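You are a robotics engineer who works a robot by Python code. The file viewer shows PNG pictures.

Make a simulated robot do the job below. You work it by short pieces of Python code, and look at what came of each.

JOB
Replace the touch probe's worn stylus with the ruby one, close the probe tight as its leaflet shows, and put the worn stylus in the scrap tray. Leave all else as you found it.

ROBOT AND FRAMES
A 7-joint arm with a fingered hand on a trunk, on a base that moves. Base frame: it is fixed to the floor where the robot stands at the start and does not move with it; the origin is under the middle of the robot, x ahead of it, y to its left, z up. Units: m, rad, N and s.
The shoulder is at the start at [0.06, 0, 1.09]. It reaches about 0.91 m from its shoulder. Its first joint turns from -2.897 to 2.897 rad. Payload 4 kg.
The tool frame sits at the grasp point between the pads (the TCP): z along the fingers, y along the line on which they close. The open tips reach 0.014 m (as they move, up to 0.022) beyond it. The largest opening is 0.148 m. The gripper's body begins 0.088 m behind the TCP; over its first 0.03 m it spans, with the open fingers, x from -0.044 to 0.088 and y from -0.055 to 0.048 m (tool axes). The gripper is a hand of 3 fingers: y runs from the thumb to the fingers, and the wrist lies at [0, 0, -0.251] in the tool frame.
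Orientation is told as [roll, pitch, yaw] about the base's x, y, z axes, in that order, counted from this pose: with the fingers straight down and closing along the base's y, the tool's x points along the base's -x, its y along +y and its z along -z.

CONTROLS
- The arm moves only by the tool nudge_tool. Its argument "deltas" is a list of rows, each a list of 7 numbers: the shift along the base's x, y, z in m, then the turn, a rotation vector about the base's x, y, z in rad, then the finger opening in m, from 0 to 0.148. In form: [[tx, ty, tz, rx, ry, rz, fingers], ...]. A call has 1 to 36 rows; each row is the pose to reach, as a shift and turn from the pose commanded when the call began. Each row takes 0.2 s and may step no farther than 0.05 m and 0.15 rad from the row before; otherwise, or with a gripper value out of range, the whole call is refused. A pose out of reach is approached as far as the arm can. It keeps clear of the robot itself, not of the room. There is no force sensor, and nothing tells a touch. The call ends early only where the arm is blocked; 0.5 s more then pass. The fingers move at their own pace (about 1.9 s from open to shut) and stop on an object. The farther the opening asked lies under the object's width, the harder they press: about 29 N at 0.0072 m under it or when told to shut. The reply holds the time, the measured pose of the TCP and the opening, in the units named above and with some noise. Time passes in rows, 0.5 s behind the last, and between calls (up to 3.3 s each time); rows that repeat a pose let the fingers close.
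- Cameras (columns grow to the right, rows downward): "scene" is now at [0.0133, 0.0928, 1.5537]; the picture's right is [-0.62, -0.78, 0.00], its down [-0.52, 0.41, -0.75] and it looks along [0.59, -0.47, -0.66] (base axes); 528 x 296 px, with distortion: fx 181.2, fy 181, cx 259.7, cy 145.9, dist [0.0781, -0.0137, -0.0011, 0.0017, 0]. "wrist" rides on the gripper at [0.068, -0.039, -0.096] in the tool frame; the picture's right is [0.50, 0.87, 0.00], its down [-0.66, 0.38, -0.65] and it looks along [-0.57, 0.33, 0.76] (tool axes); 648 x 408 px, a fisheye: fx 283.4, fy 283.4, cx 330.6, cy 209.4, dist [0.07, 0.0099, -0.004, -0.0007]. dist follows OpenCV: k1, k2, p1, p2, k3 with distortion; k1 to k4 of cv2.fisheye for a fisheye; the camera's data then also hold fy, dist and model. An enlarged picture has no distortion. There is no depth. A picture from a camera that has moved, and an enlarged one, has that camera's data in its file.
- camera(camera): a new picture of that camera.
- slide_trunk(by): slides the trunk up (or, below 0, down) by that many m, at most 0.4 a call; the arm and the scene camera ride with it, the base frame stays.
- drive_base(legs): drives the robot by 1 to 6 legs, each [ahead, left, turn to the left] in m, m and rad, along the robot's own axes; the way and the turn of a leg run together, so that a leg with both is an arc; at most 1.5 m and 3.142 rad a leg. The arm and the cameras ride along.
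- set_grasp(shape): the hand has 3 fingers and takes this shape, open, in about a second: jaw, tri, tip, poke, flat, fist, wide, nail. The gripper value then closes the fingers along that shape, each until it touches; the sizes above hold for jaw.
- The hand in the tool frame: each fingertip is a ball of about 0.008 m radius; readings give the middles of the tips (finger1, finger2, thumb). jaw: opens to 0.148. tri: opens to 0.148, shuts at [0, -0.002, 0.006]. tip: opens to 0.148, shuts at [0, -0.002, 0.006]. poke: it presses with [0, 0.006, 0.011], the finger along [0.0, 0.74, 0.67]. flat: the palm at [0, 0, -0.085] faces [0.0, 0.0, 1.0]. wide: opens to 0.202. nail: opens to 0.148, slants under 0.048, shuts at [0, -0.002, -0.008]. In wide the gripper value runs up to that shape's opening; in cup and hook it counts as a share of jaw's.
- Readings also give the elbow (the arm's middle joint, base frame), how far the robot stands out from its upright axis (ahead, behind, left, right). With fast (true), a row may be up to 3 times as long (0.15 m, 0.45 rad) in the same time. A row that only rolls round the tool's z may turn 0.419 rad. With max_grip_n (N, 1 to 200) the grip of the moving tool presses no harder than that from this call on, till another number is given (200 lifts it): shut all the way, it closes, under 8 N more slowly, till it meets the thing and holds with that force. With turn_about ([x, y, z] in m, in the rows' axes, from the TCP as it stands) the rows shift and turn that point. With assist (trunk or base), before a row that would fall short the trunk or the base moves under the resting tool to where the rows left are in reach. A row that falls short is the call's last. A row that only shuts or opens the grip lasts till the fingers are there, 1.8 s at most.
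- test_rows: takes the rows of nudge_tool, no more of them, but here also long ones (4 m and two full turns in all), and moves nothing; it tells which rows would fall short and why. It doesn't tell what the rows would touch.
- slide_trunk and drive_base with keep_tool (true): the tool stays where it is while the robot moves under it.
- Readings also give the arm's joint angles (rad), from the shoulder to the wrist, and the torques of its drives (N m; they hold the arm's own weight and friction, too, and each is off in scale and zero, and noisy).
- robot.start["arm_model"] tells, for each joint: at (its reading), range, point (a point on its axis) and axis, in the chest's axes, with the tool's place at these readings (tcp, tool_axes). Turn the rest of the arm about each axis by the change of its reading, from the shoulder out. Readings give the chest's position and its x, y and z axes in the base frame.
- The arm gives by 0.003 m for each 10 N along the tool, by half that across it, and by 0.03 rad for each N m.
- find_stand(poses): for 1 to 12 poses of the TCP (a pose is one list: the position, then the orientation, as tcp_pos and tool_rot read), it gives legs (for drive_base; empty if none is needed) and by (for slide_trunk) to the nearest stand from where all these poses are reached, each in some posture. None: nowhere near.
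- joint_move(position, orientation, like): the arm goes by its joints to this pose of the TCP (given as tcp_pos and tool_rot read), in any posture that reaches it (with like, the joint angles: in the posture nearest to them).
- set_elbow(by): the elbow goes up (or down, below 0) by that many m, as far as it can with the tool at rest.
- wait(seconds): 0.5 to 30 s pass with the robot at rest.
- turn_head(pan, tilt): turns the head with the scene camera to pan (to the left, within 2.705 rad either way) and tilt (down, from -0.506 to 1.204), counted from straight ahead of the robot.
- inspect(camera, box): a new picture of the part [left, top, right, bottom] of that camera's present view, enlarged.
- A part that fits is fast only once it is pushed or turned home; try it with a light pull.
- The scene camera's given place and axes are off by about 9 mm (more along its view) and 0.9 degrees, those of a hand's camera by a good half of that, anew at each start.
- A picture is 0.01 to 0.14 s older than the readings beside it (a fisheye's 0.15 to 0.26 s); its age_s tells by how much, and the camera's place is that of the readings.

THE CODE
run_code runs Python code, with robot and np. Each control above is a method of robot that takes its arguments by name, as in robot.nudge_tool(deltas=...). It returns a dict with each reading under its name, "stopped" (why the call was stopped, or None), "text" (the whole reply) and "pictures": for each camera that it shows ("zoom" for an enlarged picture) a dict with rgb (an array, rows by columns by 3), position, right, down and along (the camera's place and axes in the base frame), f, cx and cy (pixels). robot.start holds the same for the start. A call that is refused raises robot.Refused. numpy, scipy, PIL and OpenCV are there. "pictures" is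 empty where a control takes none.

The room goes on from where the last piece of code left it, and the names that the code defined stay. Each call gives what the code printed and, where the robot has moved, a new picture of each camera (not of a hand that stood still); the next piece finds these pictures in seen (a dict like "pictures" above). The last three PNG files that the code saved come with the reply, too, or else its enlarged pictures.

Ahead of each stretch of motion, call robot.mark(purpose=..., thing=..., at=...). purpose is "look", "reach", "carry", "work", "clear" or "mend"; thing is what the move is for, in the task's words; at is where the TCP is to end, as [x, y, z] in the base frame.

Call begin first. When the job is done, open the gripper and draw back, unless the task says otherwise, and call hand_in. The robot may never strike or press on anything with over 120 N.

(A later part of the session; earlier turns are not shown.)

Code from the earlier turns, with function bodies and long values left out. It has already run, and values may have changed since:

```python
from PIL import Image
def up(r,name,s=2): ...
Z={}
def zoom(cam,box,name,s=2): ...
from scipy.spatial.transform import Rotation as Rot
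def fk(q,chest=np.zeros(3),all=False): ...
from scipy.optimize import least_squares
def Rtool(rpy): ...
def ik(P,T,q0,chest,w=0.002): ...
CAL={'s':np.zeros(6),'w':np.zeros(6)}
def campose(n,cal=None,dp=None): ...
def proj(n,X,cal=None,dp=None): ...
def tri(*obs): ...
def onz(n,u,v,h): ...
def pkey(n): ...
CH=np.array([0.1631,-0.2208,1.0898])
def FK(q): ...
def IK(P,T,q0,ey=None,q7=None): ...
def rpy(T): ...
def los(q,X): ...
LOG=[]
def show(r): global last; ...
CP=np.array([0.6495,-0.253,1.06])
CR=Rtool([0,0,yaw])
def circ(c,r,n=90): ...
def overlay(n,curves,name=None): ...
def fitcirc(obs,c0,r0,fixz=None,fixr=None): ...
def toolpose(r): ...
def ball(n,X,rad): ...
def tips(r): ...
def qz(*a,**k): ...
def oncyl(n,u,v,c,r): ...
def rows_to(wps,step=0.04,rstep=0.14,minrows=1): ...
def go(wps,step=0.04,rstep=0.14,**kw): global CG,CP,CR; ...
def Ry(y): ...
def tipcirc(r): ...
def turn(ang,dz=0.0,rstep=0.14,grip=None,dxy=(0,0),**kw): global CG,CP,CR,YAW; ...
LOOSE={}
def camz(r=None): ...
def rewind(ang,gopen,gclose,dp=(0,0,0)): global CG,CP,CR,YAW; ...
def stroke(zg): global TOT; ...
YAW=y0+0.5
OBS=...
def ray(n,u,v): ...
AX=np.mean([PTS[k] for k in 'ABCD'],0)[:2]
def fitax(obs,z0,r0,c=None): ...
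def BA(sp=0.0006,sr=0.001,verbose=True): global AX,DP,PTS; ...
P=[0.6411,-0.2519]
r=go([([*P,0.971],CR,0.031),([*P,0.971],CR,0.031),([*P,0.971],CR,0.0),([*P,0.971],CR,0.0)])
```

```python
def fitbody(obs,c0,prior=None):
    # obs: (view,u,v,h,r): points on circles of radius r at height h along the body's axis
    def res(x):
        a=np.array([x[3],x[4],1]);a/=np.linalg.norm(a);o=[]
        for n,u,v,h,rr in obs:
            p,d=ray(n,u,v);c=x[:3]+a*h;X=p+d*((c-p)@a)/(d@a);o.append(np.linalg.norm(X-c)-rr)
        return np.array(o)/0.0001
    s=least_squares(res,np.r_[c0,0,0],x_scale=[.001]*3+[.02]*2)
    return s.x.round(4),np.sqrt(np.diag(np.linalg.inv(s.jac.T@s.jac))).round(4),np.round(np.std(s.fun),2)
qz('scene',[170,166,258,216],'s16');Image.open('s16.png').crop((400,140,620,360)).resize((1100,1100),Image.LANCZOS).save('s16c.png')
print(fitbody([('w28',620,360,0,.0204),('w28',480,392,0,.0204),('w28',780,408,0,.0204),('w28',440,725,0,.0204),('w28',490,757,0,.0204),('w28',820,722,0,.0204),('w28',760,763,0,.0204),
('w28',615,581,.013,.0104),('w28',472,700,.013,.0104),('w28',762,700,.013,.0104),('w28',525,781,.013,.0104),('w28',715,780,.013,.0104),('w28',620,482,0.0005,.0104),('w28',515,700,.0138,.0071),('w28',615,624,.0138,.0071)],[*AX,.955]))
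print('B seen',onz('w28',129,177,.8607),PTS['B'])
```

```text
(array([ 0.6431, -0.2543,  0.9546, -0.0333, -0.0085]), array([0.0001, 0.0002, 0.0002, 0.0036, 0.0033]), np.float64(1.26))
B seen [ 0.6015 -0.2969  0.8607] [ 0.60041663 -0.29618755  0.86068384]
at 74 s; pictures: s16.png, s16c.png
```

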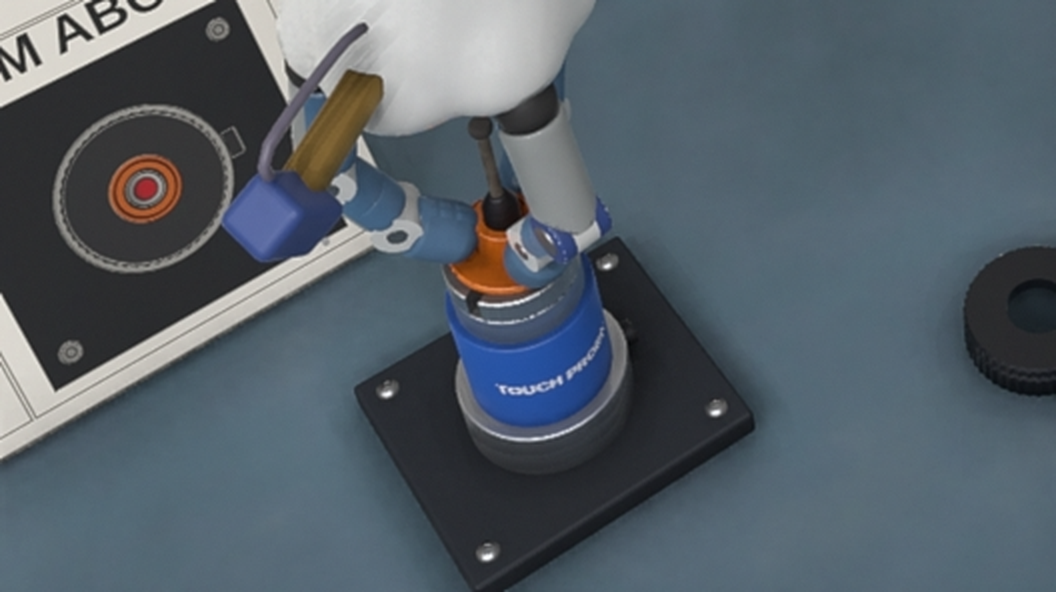

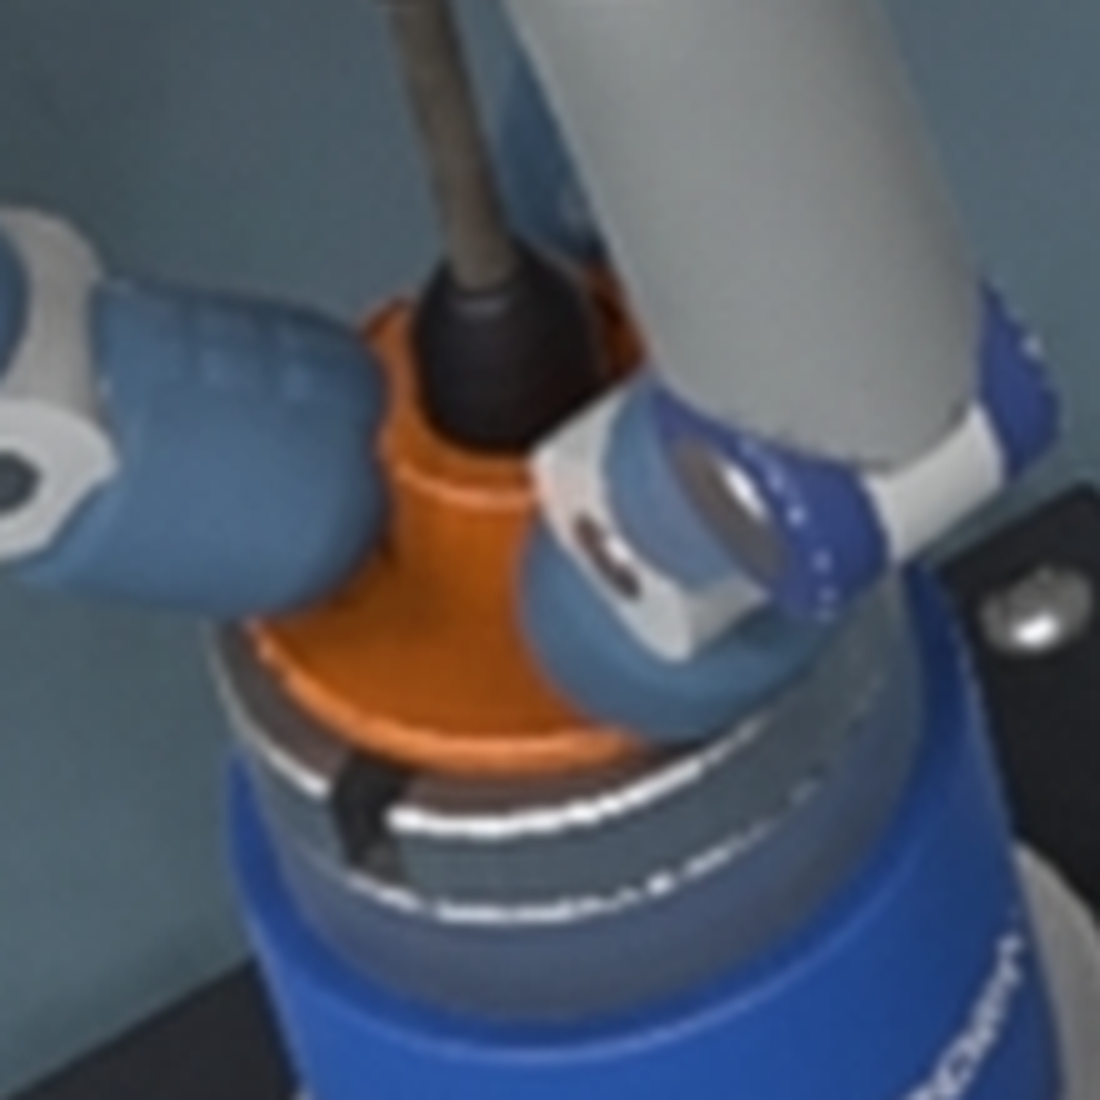

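```python
robot.mark(purpose='carry',thing='orange sleeve',at=[0.67,-0.42,0.872])
P2=[P[0]-0.0008,P[1]+0.0014]
r=go([([*P2,0.973],CR,0),([*P2,0.978],CR,0),([*P2,0.985],CR,0),([*P2,0.995],CR,0),([*P2,1.003],CR,0),([*P2,1.005],CR,0)]);print(tipcirc(r))
qz('wrist',[235,70,415,250],'w29');qz('scene',[170,166,258,216],'s17')
```

```text
{'stopped': None, 'clock': 76.3, 'tcp_pos': [0.6398, -0.2499, 1.0057], 'tool_rot': [0.003, 0.002, -1.438], 'opening': 0.019, 'fingertips': [[0.0107, 0.0074, 0.0042], [-0.0138, 0.0086, 0.0057], [-0.0006, -0.0158, 0.0046]], 'joint angles': [1.08, 0.869, 1.527, 1.876, -0.899, 1.34, 0.56], 'joint torques': [-0.31, -10.76, 6.09, -4.38, -0.03, -0.08, 0.0]}
rows 6 err mm [-0.5  0.6  0.7] rot [ 0.002 -0.003 -0.002]
('centre tool', array([-0.002 , -0.0008]), 'r', 0.0071, 'world', array([ 0.6393, -0.252 ,  1.0009]))
at 76 s; pictures: scene, wrist, w29.png, s17.png
```

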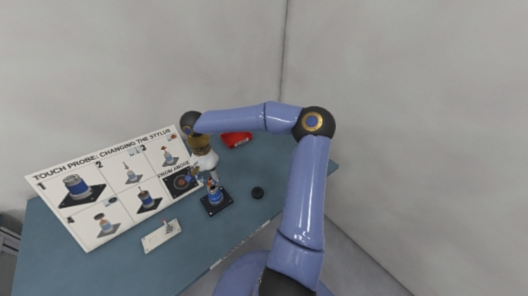

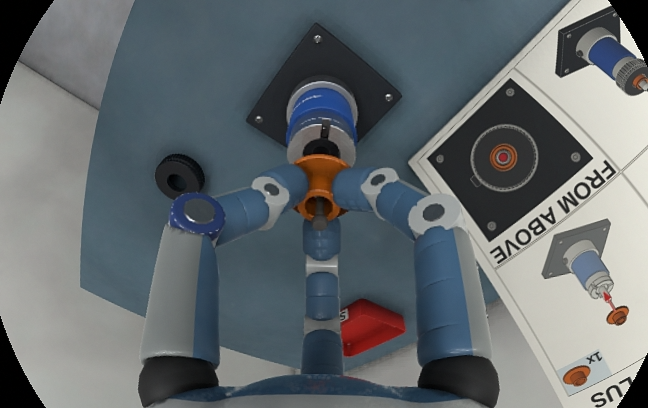

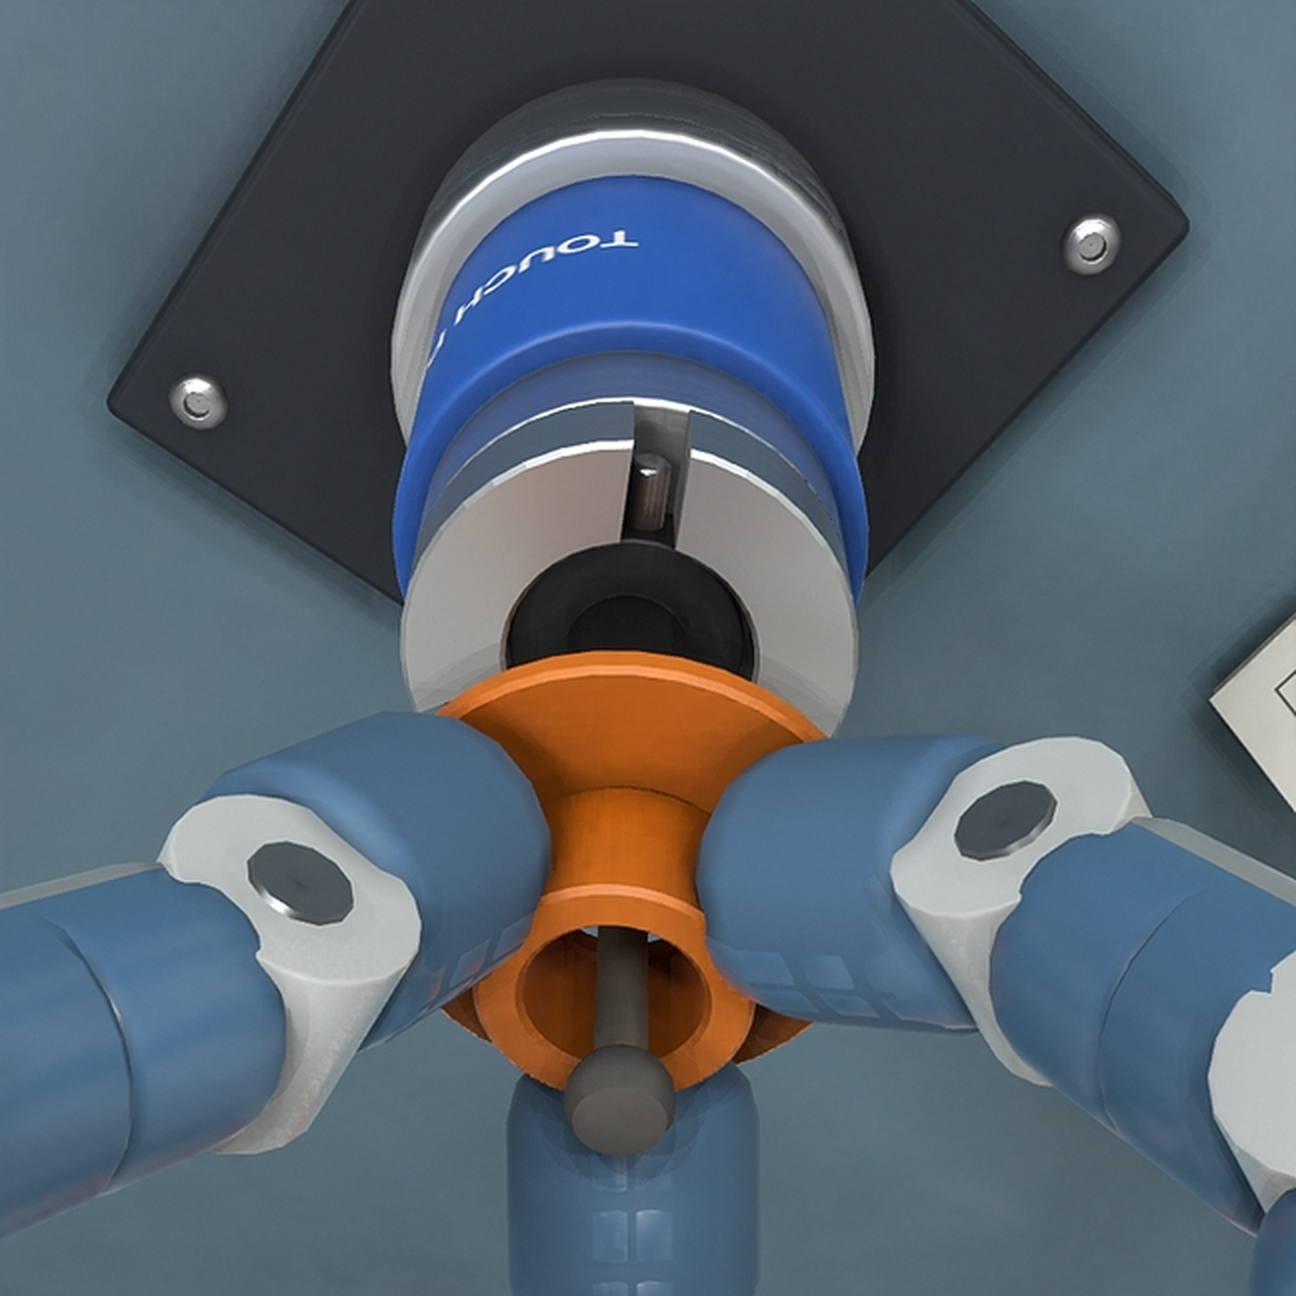

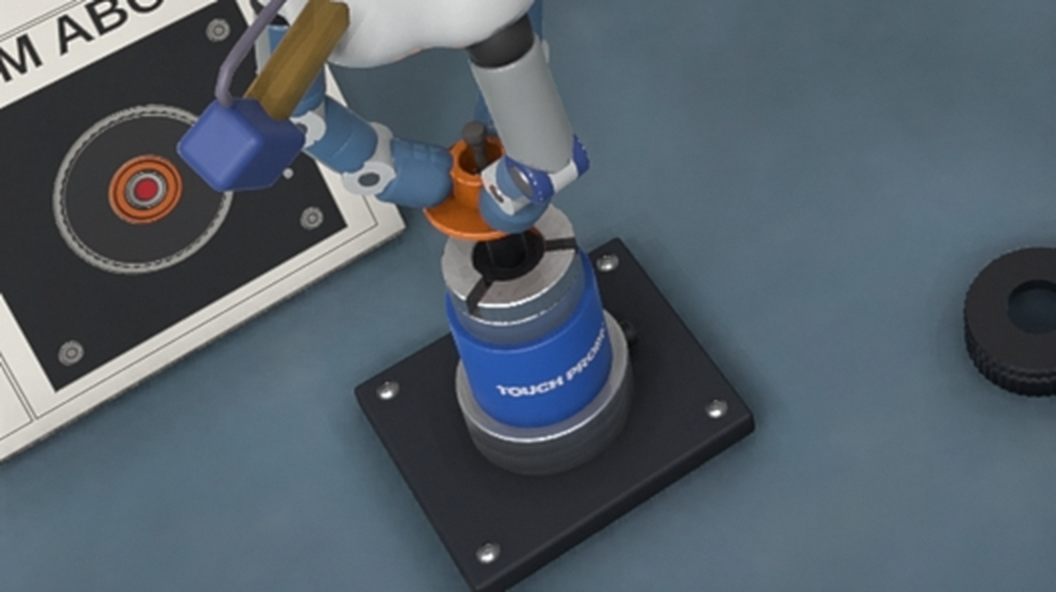

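```python
SLXY=np.array([0.672,-0.42]);a=np.array(P2)
r=go([([*a,1.022],CR,0),([*a,1.044],CR,0),([*(a+(SLXY-a)*0.15),1.052],CR,0),([*(a+(SLXY-a)*0.6),1.03],CR,0),([*(a+(SLXY-a)*0.93),0.96],CR,0),([*SLXY,0.905],CR,0),([*SLXY,0.882],CR,0),([*SLXY,0.873],CR,0),([*SLXY,0.870],CR,0),([*SLXY,0.869],CR,0)])
qz('wrist',[235,110,415,290],'w30');qz('scene',[170,166,258,216],'s18');print(Z['w30']['position'])
Image.open('s18.png').crop((400,100,660,360)).resize((1040,1040),Image.LANCZOS).save('s18c.png')
```

```text
{'stopped': None, 'clock': 79.5, 'tcp_pos': [0.6732, -0.4214, 0.87], 'tool_rot': [0.003, 0.002, -1.438], 'opening': 0.0192, 'fingertips': [[0.0107, 0.0074, 0.0042], [-0.0138, 0.0086, 0.0057], [-0.0008, -0.0158, 0.0051]], 'joint angles': [1.194, 1.176, 1.276, 1.691, -1.192, 1.251, 0.236], 'joint torques': [-0.21, -14.97, 6.88, -3.0, -0.05, -0.1, 0.01]}
rows 15 err mm [ 1.2 -1.4  1. ] rot [ 0.002 -0.003 -0.002]
[ 0.6242 -0.3593  0.9656]
at 80 s; pictures: scene, wrist, w30.png, s18.png, s18c.png
```

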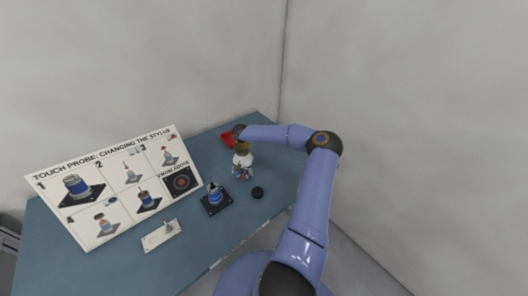

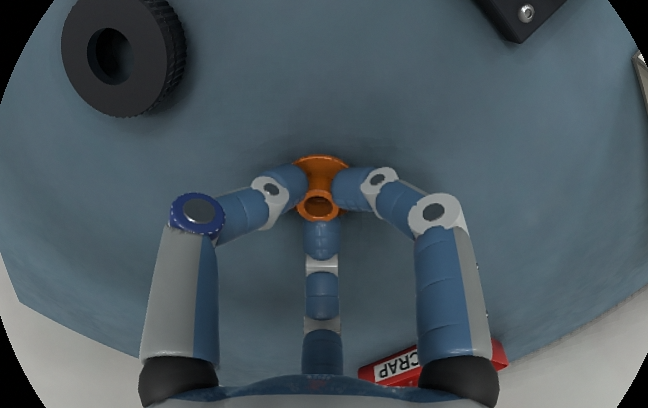

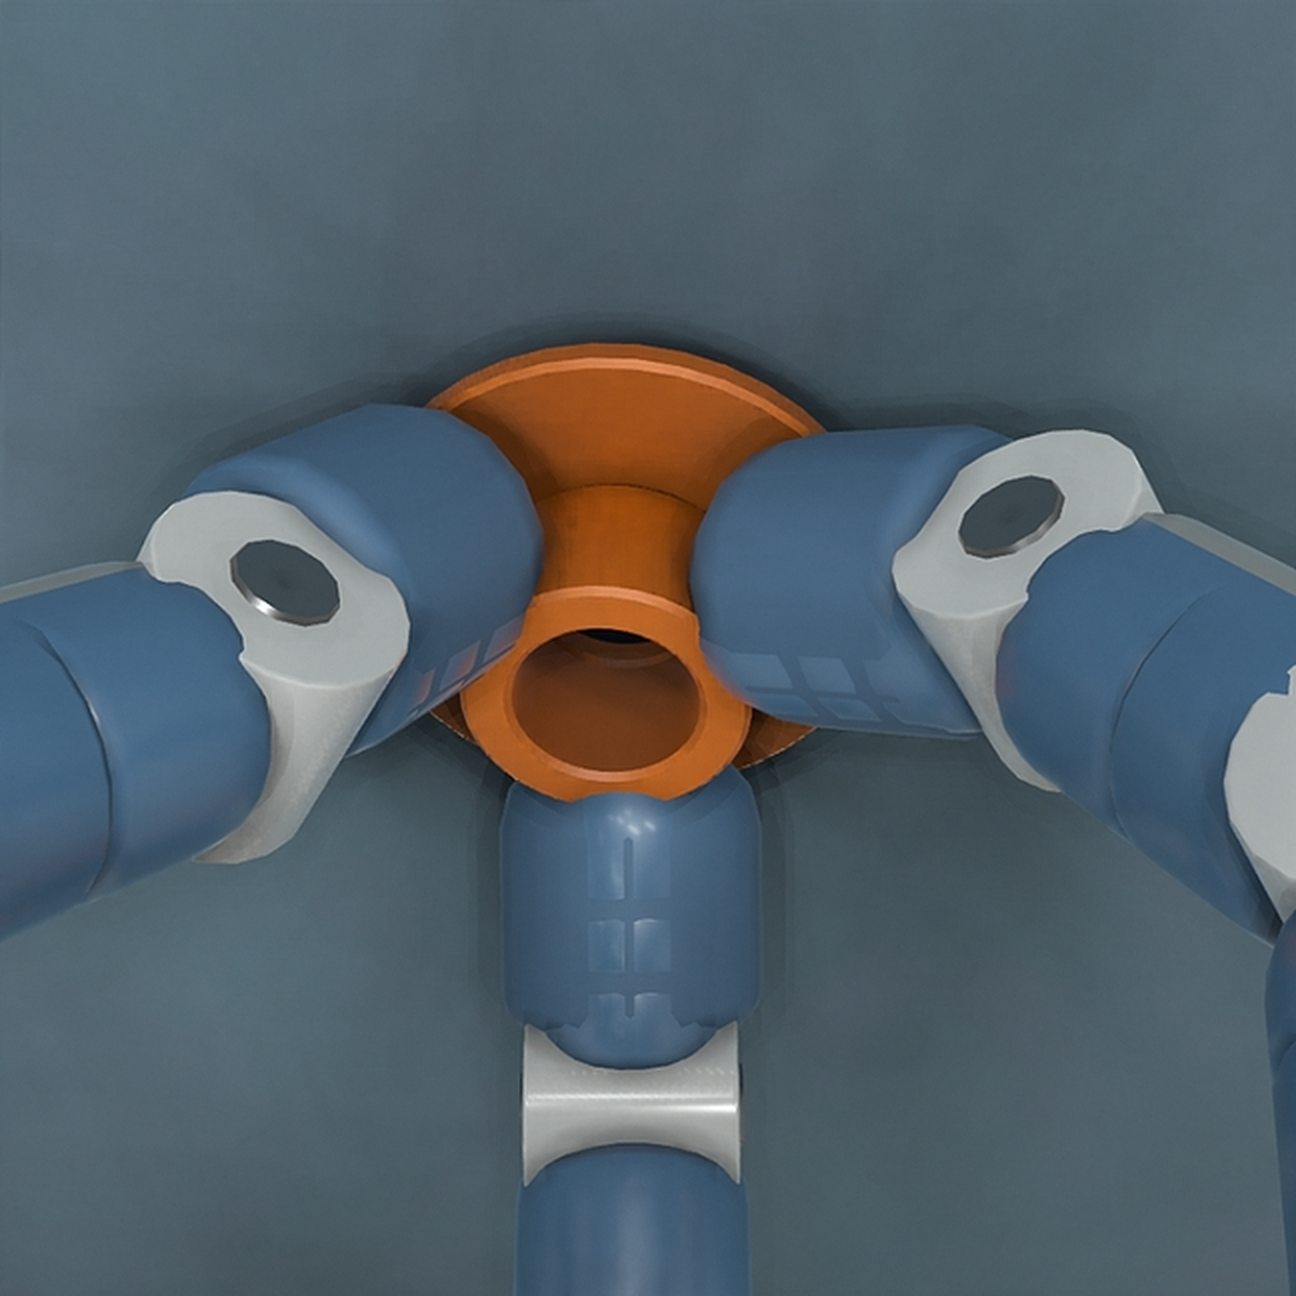

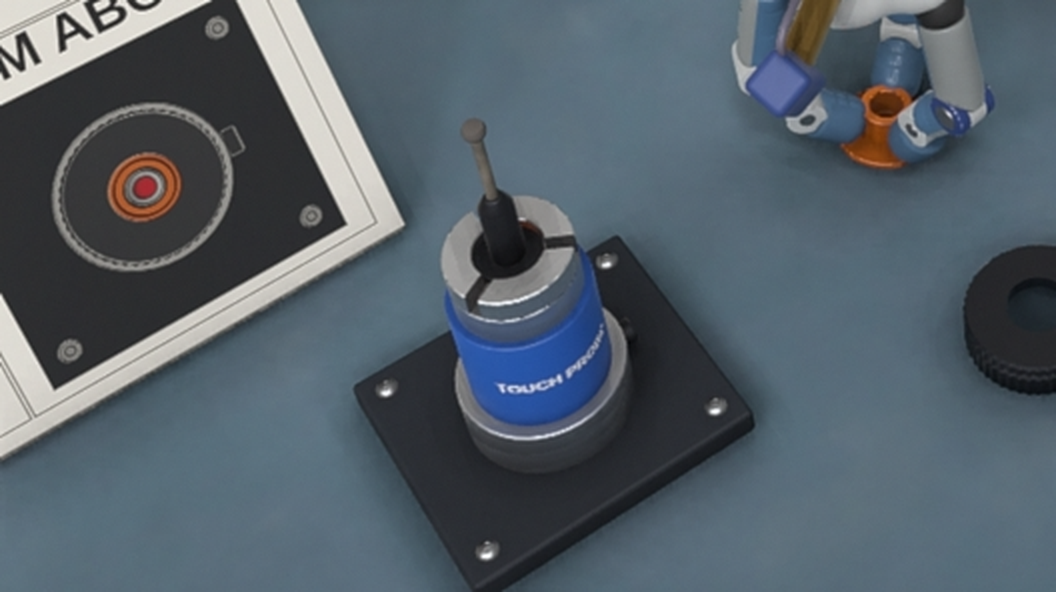

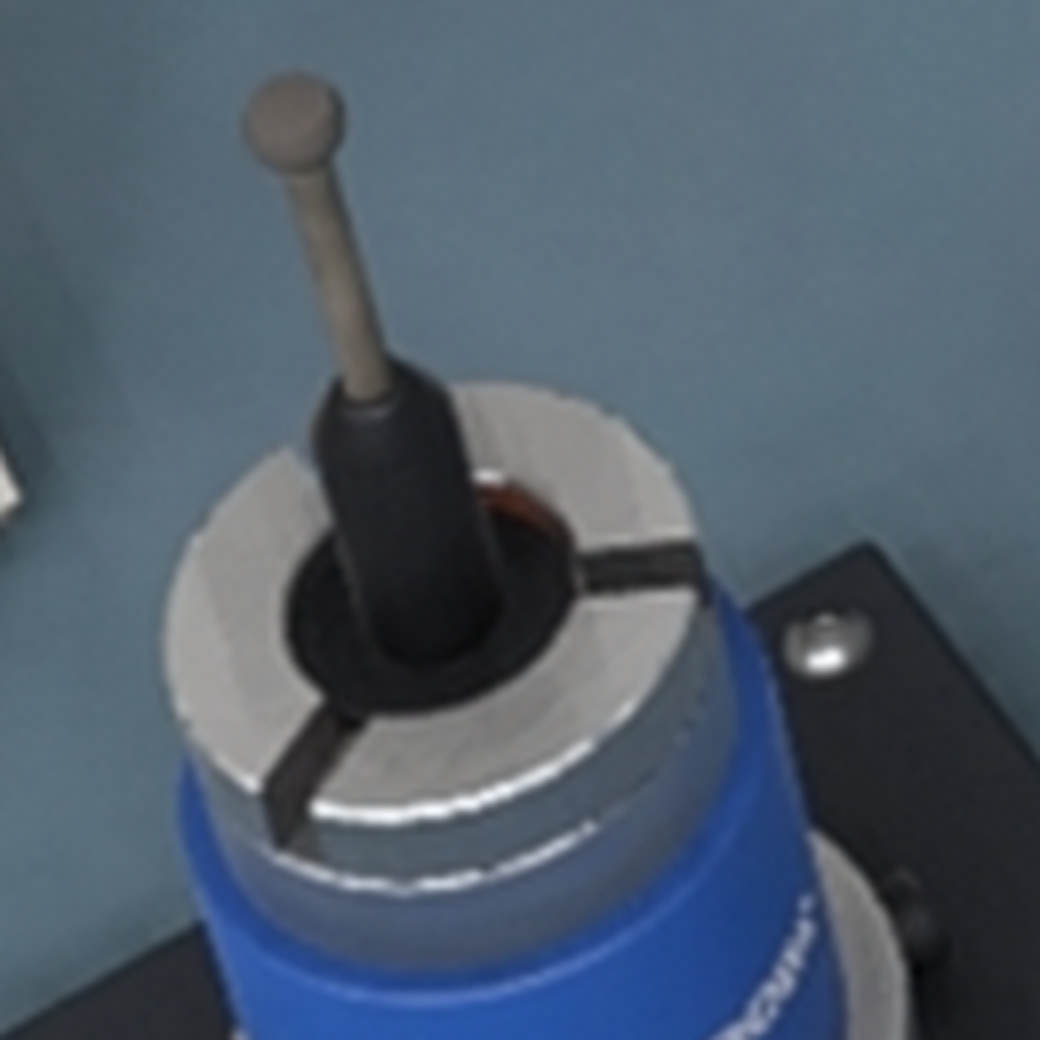

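```python
def ang(X,c): return round(float(np.degrees(np.arctan2(X[1]-c[1],X[0]-c[0])))%360,1),round(float(np.hypot(X[0]-c[0],X[1]-c[1])),4)
RB=PTS['R'][:2]
print('pins',[ (tri(*o),ang(tri(*o)[0],RB)) for o in ([('w13c',330,521),('w6',873,696),('s6',636,249),('w1',465,535)],[('w13c',539,557),('s6',545,305),('w1',586,579)],[('w13c',303,696),('w6',651,571),('w1',461,624)])])
print('disc top',fitax([('w13c',308,643),('w13c',503,575),('w13c',440,532),('w13c',345,683),('w6',637,662),('w6',817,722),('w6',700,613),('w6',770,767)],.86,.011,RB))
print('disc top free',fitcirc([('w13c',308,643),('w13c',503,575),('w13c',440,532),('w13c',345,683),('w6',637,662),('w6',817,722),('w6',700,613),('w6',770,767)],[*RB,.86],.011))
print('shank top',tri(('w13c',575,755),('w6',623,817),('s6',544,205)))
print('shank cyl top',oncyl('w13c',545,690,RB,.006),'base bottom',oncyl('w13c',400,500,RB,.011))
OBS+=[('w29','B',198,401),('w29','C',1091,243),('s18','A',487,551),('s18','B',716,407),('s18','C',387,389),('s18','D',606,261)];BA(verbose=False)
print('head',fitax([('w29',402,640),('w29',858,640),('w29',600,446)],.95,.022),'bore',fitax([('w29',500,660),('w29',759,660),('w29',590,546)],.95,.012))
for u,v in ((633,448),(690,455),(621,541),(677,548)):print(ang(onz('w29',u,v,.950),AX),onz('w29',u,v,.950))
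for u,v in ((694,541),(697,587),(578,550),(578,596),(262,793),(311,808)):print(ang(onz('s18',400+u/4,100+v/4,.950),AX))
print('tray',tri(('w4',1052,641),('s8',472,387)),tri(('w4',340,400),('s8',739,266)),tri(('w4',892,872),('s8',361,270)),onz('s8',615,165,.882))
```

```text
pins [((array([ 0.6364, -0.0737,  0.8552]), [0.0002, 0.0002, 0.0001, 0.0001]), (239.2, 0.0164)), ((array([ 0.6358, -0.0448,  0.8563]), [0.0003, 0.0002, 0.0004]), (121.4, 0.0173)), ((array([ 0.6615, -0.0599,  0.8558]), [0.0003, 0.0002, 0.0002]), (358.9, 0.0167))]
disc top (array([0.8594, 0.0113]), np.float64(0.00022))
disc top free (array([ 0.645 , -0.0593,  0.8591,  0.0114]), np.float64(0.00013))
shank top (array([ 0.6447, -0.0591,  0.8906]), [0.0001, 0.0001, 0.0002])
shank cyl top [ 0.6399 -0.063   0.8852] base bottom [ 0.6342 -0.0623  0.8506]
head (array([0.95  , 0.0217]), np.float64(0.00038)) bore (array([0.9498, 0.0124]), np.float64(0.0003))
(125.0, 0.0214) [ 0.6291 -0.2342  0.95  ]
(111.4, 0.0216) [ 0.6335 -0.2316  0.95  ]
(128.7, 0.0126) [ 0.6335 -0.2419  0.95  ]
(105.3, 0.0128) [ 0.638  -0.2394  0.95  ]
(245.8, 0.0219)
(233.4, 0.0223)
(252.9, 0.0125)
(231.1, 0.0124)
(114.0, 0.0218)
(126.1, 0.0217)
tray (array([ 0.8878, -0.4726,  0.8867]), [0.0004, 0.0004]) (array([ 0.8867, -0.6294,  0.8827]), [0.0001, 0.0001]) (array([ 1.0015, -0.4773,  0.885 ]), [0.0003, 0.0003]) [ 1.0005 -0.6315  0.882 ]
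at 80 s; pictures: none, as the robot has not moved
```

```python
robot.mark(purpose='clear',thing='orange sleeve',at=[*SLXY,0.90])
r=go([([*SLXY,0.870],CR,0),([*SLXY,0.870],CR,0.033),([*SLXY,0.880],CR,0.033),([*SLXY,0.90],CR,0.033)])
robot.mark(purpose='reach',thing='worn stylus',at=[*AX,0.975])
a=SLXY;y0=YAW;y1=np.radians(292);P=np.array([0.6412,-0.2518])
r=go([([*(a+(P-a)*0.08),0.965],Ry(y0+0.07),0.03),([*(a+(P-a)*0.4),1.03],Ry(y0+0.15),0.03),([*(a+(P-a)*0.85),1.05],Ry(y1),0.028),([*P,1.04],Ry(y1),0.028),([*P,1.005],Ry(y1),0.028),([*P,0.983],Ry(y1),0.028),([*P,0.976],Ry(y1),0.028),([*P,0.975],Ry(y1),0.028)]);YAW=y1
print(tipcirc(r))
qz('wrist',[225,60,425,260],'w31');qz('scene',[205,160,293,210],'s19')
```

```text
{'stopped': None, 'clock': 81.6, 'tcp_pos': [0.672, -0.4205, 0.8997], 'tool_rot': [0.004, 0.002, -1.438], 'opening': 0.0334, 'fingertips': [[0.0206, 0.0117, 0.0053], [-0.0213, 0.0118, 0.0062], [-0.0008, -0.0241, 0.0057]], 'joint angles': [1.204, 1.124, 1.312, 1.681, -1.136, 1.288, 0.213], 'joint torques': [-0.44, -14.68, 6.86, -3.58, 0.08, 0.06, -0.08]}
rows 4 err mm [ 0.  -0.5 -0.3] rot [ 0.003 -0.004 -0.002]
{'stopped': None, 'clock': 84.4, 'tcp_pos': [0.6435, -0.2526, 0.9736], 'tool_rot': [-0.001, 0.001, -1.186], 'opening': 0.0283, 'fingertips': [[0.0191, 0.0107, 0.0057], [-0.0191, 0.0108, 0.0057], [0.0002, -0.0221, 0.006]], 'joint angles': [1.065, 0.946, 1.504, 1.906, -0.984, 1.325, 0.354], 'joint torques': [0.6, -11.6, 6.5, -3.87, -0.06, -0.1, 0.01]}
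rows 12 err mm [ 2.3 -0.8 -1.4] rot [0.001 0.001 0.001]
('centre tool', array([-0.    , -0.0001]), 'r', 0.014, 'world', array([ 0.6434, -0.2527,  0.9678]))
at 84 s; pictures: scene, wrist, w31.png, s19.png
```

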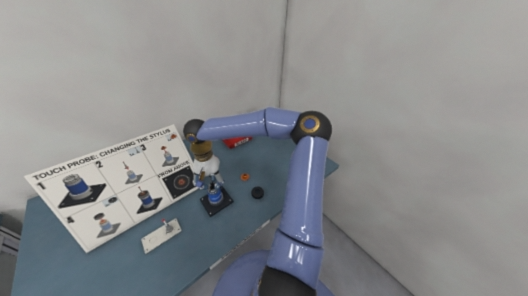

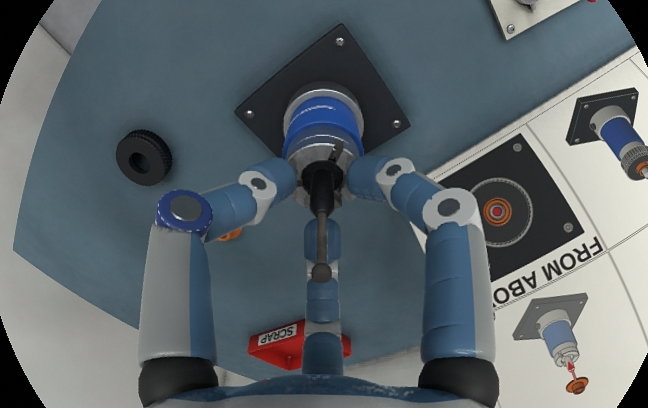

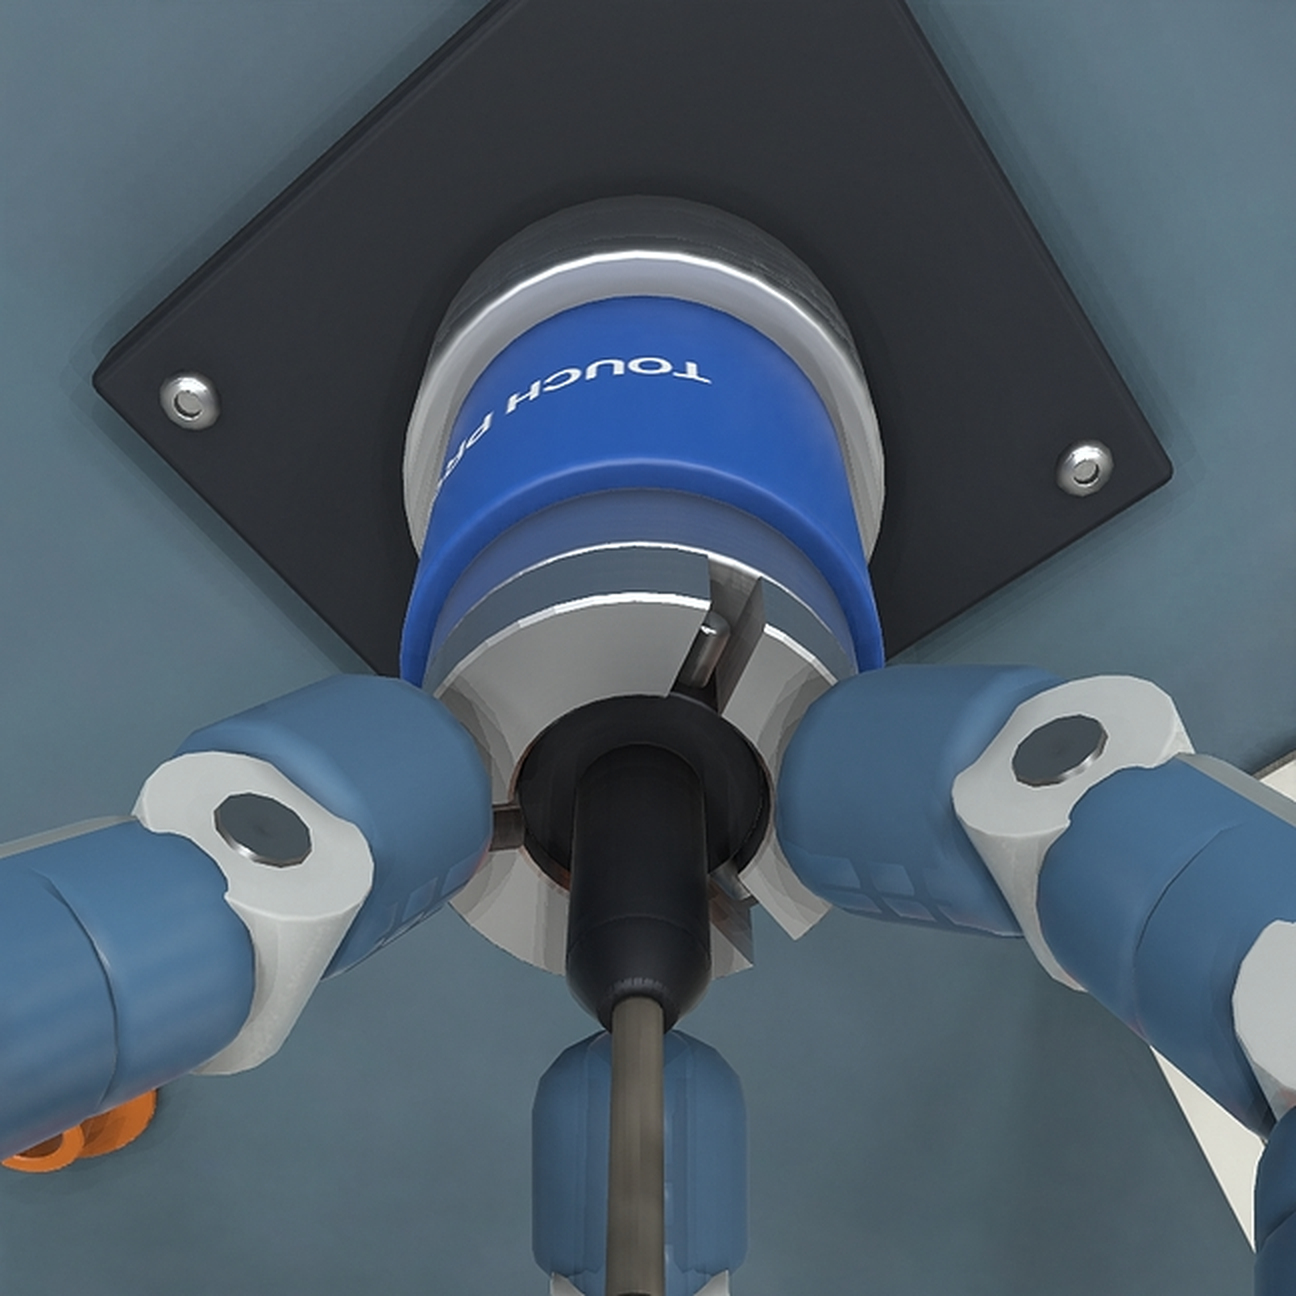

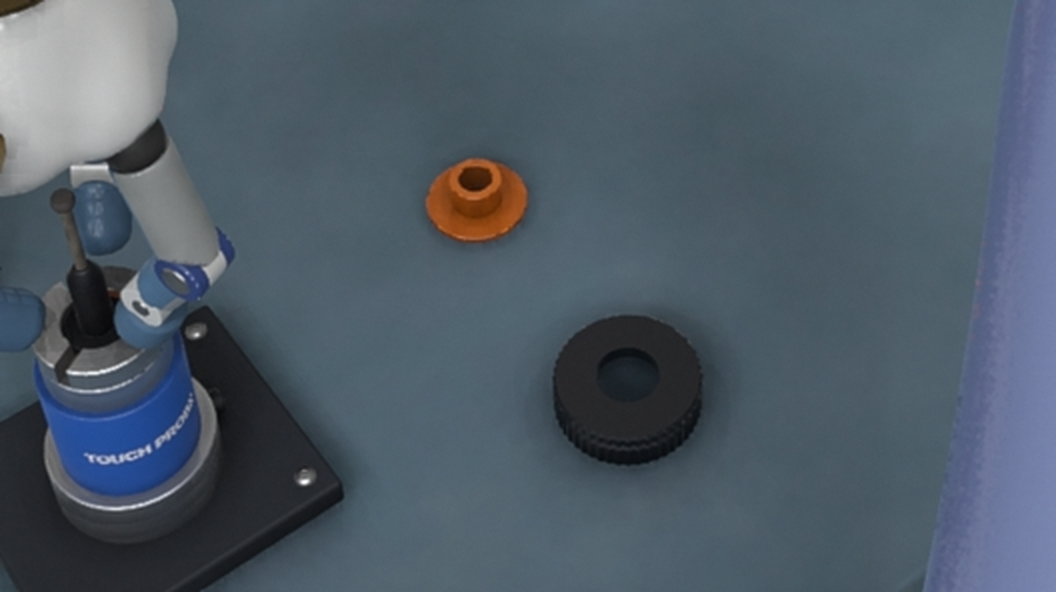

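```python
Ms=[];Rs=[]
for r_ in LOG:
    if 'wrist' in r_.get('pictures',{}):
        z=r_['pictures']['wrist'];Pp,T=toolpose(r_)
        Ms.append(T.T@(z['position']-Pp));Rs.append(Rot.from_matrix(T.T@np.array([z['right'],z['down'],z['along']]).T))
MOUNT=np.mean(Ms,0);RM=Rot.concatenate(Rs).mean().as_matrix();print(len(Ms),MOUNT,np.std(Ms,0),RM.round(3))
def viewtool(n):
    "tool pose implied by a (corrected) wrist view"
    z=Z[n];R=np.array([z['right'],z['down'],z['along']]).T;U,_,V=np.linalg.svd(R);R=U@V
    p=z['position'].copy();dp=DP.get(pkey(n))
    if dp is not None:p=p+dp[:3];R=Rot.from_rotvec(dp[3:]).as_matrix()@R
    T=R@RM.T;return p-T@MOUNT,T
OBS+=[('w31','B',190,402),('w31','C',1085,467)];BA(verbose=False)
Pv,Tv=viewtool('w31');print('tool by vision',Pv.round(4),rpy(Tv).round(4),'cmd',CP,rpy(CR))
robot.mark(purpose='carry',thing='worn stylus',at=[0.93,-0.53,0.887])
r=go([(CP,CR,0.0),(CP,CR,0.0)],max_grip_n=10);print(tipcirc(r))
qz('wrist',[225,60,425,260],'w32');qz('wrist',[235,130,415,310],'w32b')
```

```text
numpy/_core/fromnumeric.py:3860: RuntimeWarning: Mean of empty slice.
  return _methods._mean(a, axis=axis, dtype=dtype,
numpy/_core/_methods.py:144: RuntimeWarning: invalid value encountered in scalar divide
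  ret = ret.dtype.type(ret / rcount)
Traceback (most recent call last):
  File "code46", line 6, in <module>
    MOUNT=np.mean(Ms,0);RM=Rot.concatenate(Rs).mean().as_matrix();print(len(Ms),MOUNT,np.std(Ms,0),RM.round(3))
                           ~~~~~~~~~~~~~~~^^^^
ValueError: need at least one array to concatenate
at 84 s; pictures: none, as the robot has not moved
```

```python
Ms=[];Rs=[];done=set()
for n,z in Z.items():
    if n[0]!='w' or pkey(n) in done:continue
    done.add(pkey(n));best=None
    for r_ in LOG+[robot.start]:
        Pp,T=toolpose(r_);m=T.T@(z['position']-Pp);e=np.linalg.norm(m-[.068,-.039,-.096])+0.1*np.linalg.norm(T.T@z['right']-[.5,.866,0])
        if best is None or e<best[0]:best=(e,m,T)
    if best[0]<0.005:Ms.append(best[1]);Rs.append(Rot.from_matrix(best[2].T@np.array([z['right'],z['down'],z['along']]).T))
MOUNT=np.mean(Ms,0);RM=Rot.concatenate(Rs).mean().as_matrix();print(len(Ms),MOUNT,np.std(Ms,0),RM.round(4))
def viewtool(n):
    "tool pose implied by a (corrected) wrist view"
    z=Z[n];R=np.array([z['right'],z['down'],z['along']]).T;U,_,V=np.linalg.svd(R);R=U@V
    p=z['position'].copy();dp=DP.get(pkey(n))
    if dp is not None:p=p+dp[:3];R=Rot.from_rotvec(dp[3:]).as_matrix()@R
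    T=R@RM.T;return p-T@MOUNT,T
OBS+=[('w31','B',190,402),('w31','C',1085,467)];BA(verbose=False)
Pv,Tv=viewtool('w31');print('tool by vision',Pv.round(4),rpy(Tv).round(4),'cmd',CP,rpy(CR))
robot.mark(purpose='carry',thing='worn stylus',at=[0.93,-0.53,0.887])
r=go([(CP,CR,0.0),(CP,CR,0.0)],max_grip_n=10);print(tipcirc(r))
qz('wrist',[225,60,425,260],'w32');qz('wrist',[235,130,415,310],'w32b')
```

```text
23 [ 0.06813101 -0.03907177 -0.09584902] [0.00069081 0.00110458 0.0008861 ] [[ 5.001e-01 -6.555e-01 -5.659e-01]
 [ 8.660e-01  3.783e-01  3.271e-01]
 [-4.000e-04 -6.536e-01  7.568e-01]]
tool by vision [ 0.6414 -0.2524  0.9741] [-0.002   0.0028 -1.1868] cmd [ 0.6412 -0.2518  0.975 ] [ 0.          0.         -1.18682389]
{'stopped': None, 'clock': 86.0, 'tcp_pos': [0.642, -0.2536, 0.9753], 'tool_rot': [0.001, 0.001, -1.186], 'opening': 0.0083, 'fingertips': [[0.0108, 0.0059, 0.0062], [-0.0089, 0.0051, 0.0063], [0.0004, -0.0112, 0.0051]], 'joint angles': [1.066, 0.946, 1.504, 1.908, -0.986, 1.325, 0.354], 'joint torques': [-0.2, -11.79, 6.62, -4.16, 0.01, -0.1, -0.03]}
rows 2 err mm [ 0.8 -1.8  0.3] rot [ 0.001 -0.001  0.001]
('centre tool', array([0.0012, 0.    ]), 'r', 0.0033, 'world', array([ 0.6416, -0.2525,  0.9694]))
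at 86 s; pictures: scene, wrist, w32.png, w32b.png
```

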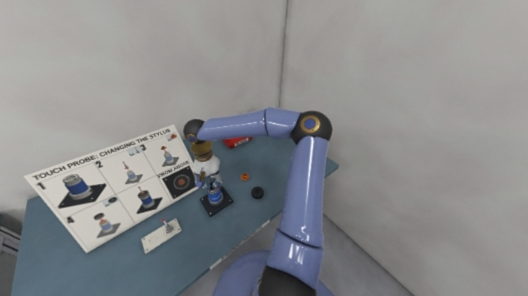

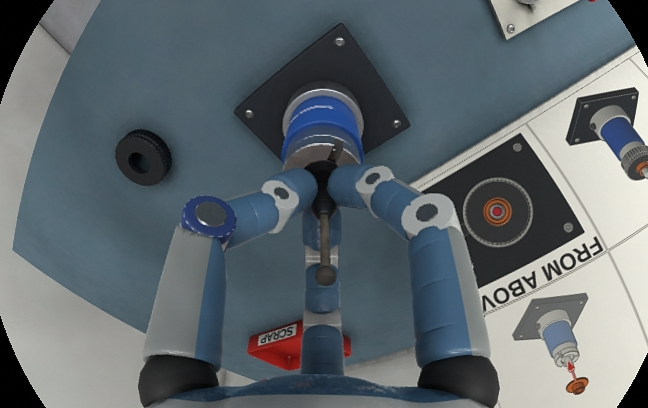

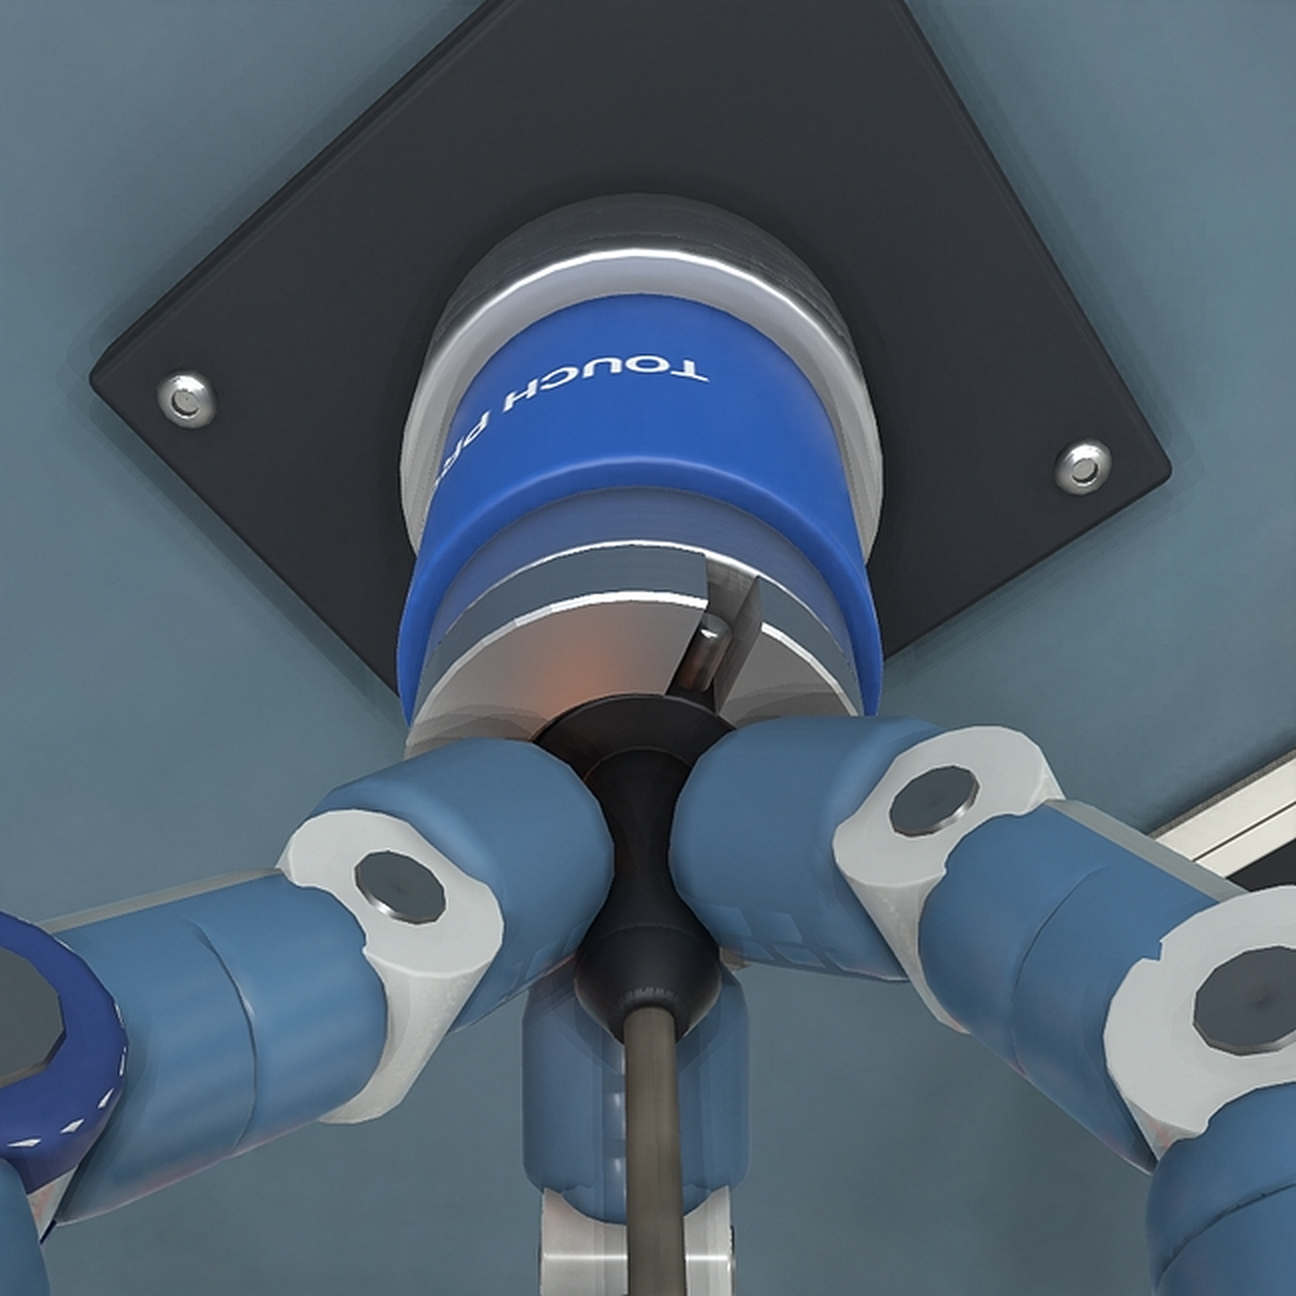

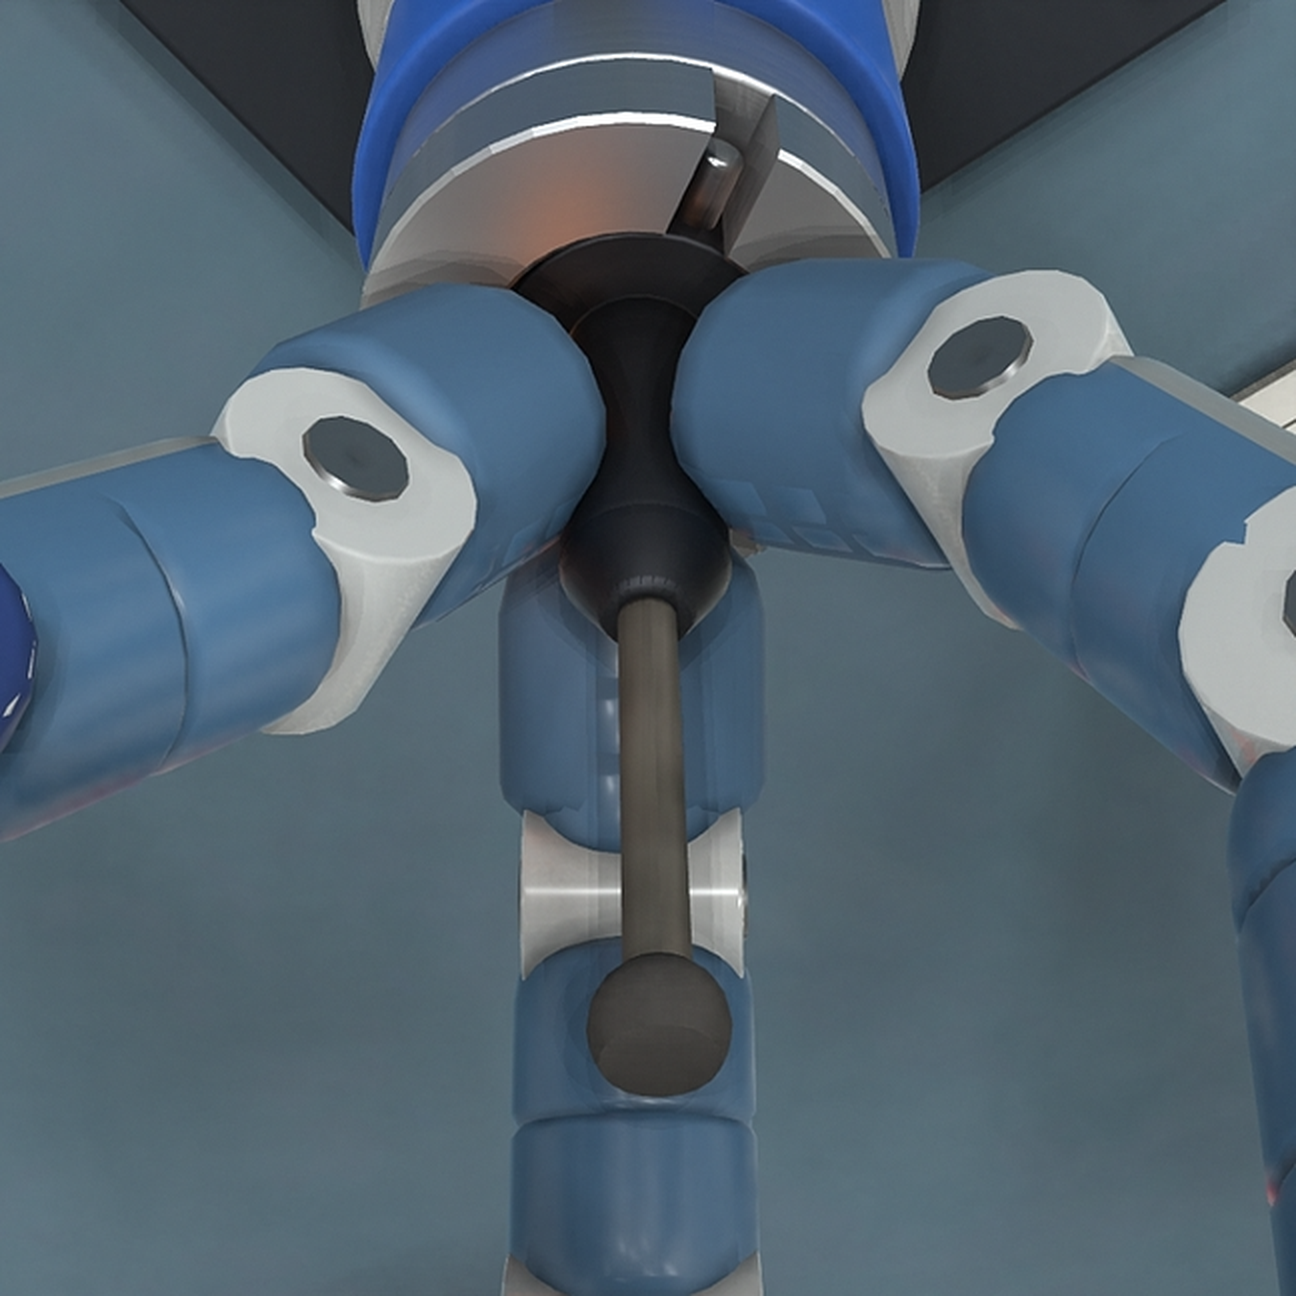

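```python
def tiltR(th,phi,yaw): return Rot.from_rotvec(th*np.array([np.sin(phi),-np.cos(phi),0])).as_matrix()@Ry(yaw)
def trayplan(th,base=(0.94,-0.54),phi=np.radians(-30),yaw=np.radians(300)):
    T=tiltR(th,phi,yaw);b=np.array([*base,0.854+0.0015+0.0115*np.sin(th)]);Pt=b-T[:,2]*0.0355
    a=CP.copy();up=Pt+[-0.012,0.007,0.065]
    wp=[(a+[0,0,0.006],CR,0),(a+[0,0,0.016],CR,0),(a+[0,0,0.032],CR,0),(a+[0.02,-0.035,0.04],CR,0),
        ([0.78,-0.42,1.0],tiltR(th*0.5,phi,yaw),0),(up,T,0),(Pt+[-0.002,0.001,0.025],T,0),(Pt+[0,0,0.008],T,0)]
    return wp,Pt,T
for th in (22,26,30,34):
    wp,Pt,T=trayplan(np.radians(th));rows,_=rows_to(wp+[(Pt,T,0)],0.045)
    w=Pt-T[:,2]*0.251
    print(th,Pt.round(3),round(np.linalg.norm(w-(CH+[0.06,0,0])),3),len(rows),robot.test_rows(deltas=rows)['text'][:300])
```

```text
22 [ 0.928 -0.533  0.893] 0.679 15 would fall short: row 12, 13, 14, 15 (row 12: the arm is stretched; short by 0.012 m and 0.017 rad; no clear posture reaches the last pose from here; it does with the base 0.1 m ahead and 0.0 to the left; it does with the tool turned by [-0.14, -0.506, 0.052] rad about the base axes; with assist the
26 [ 0.927 -0.532  0.892] 0.661 15 every row is in reach
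fingertips at the last pose, as now bent (base frame): [[0.929, -0.521, 0.884], [0.937, -0.538, 0.892], [0.919, -0.539, 0.885]]
30 [ 0.925 -0.531  0.892] 0.643 15 every row is in reach
fingertips at the last pose, as now bent (base frame): [[0.928, -0.521, 0.884], [0.935, -0.537, 0.892], [0.918, -0.538, 0.885]]
34 [ 0.923 -0.53   0.891] 0.626 15 every row is in reach
fingertips at the last pose, as now bent (base frame): [[0.926, -0.52, 0.883], [0.933, -0.536, 0.892], [0.917, -0.537, 0.884]]
at 86 s; pictures: scene, wrist
```

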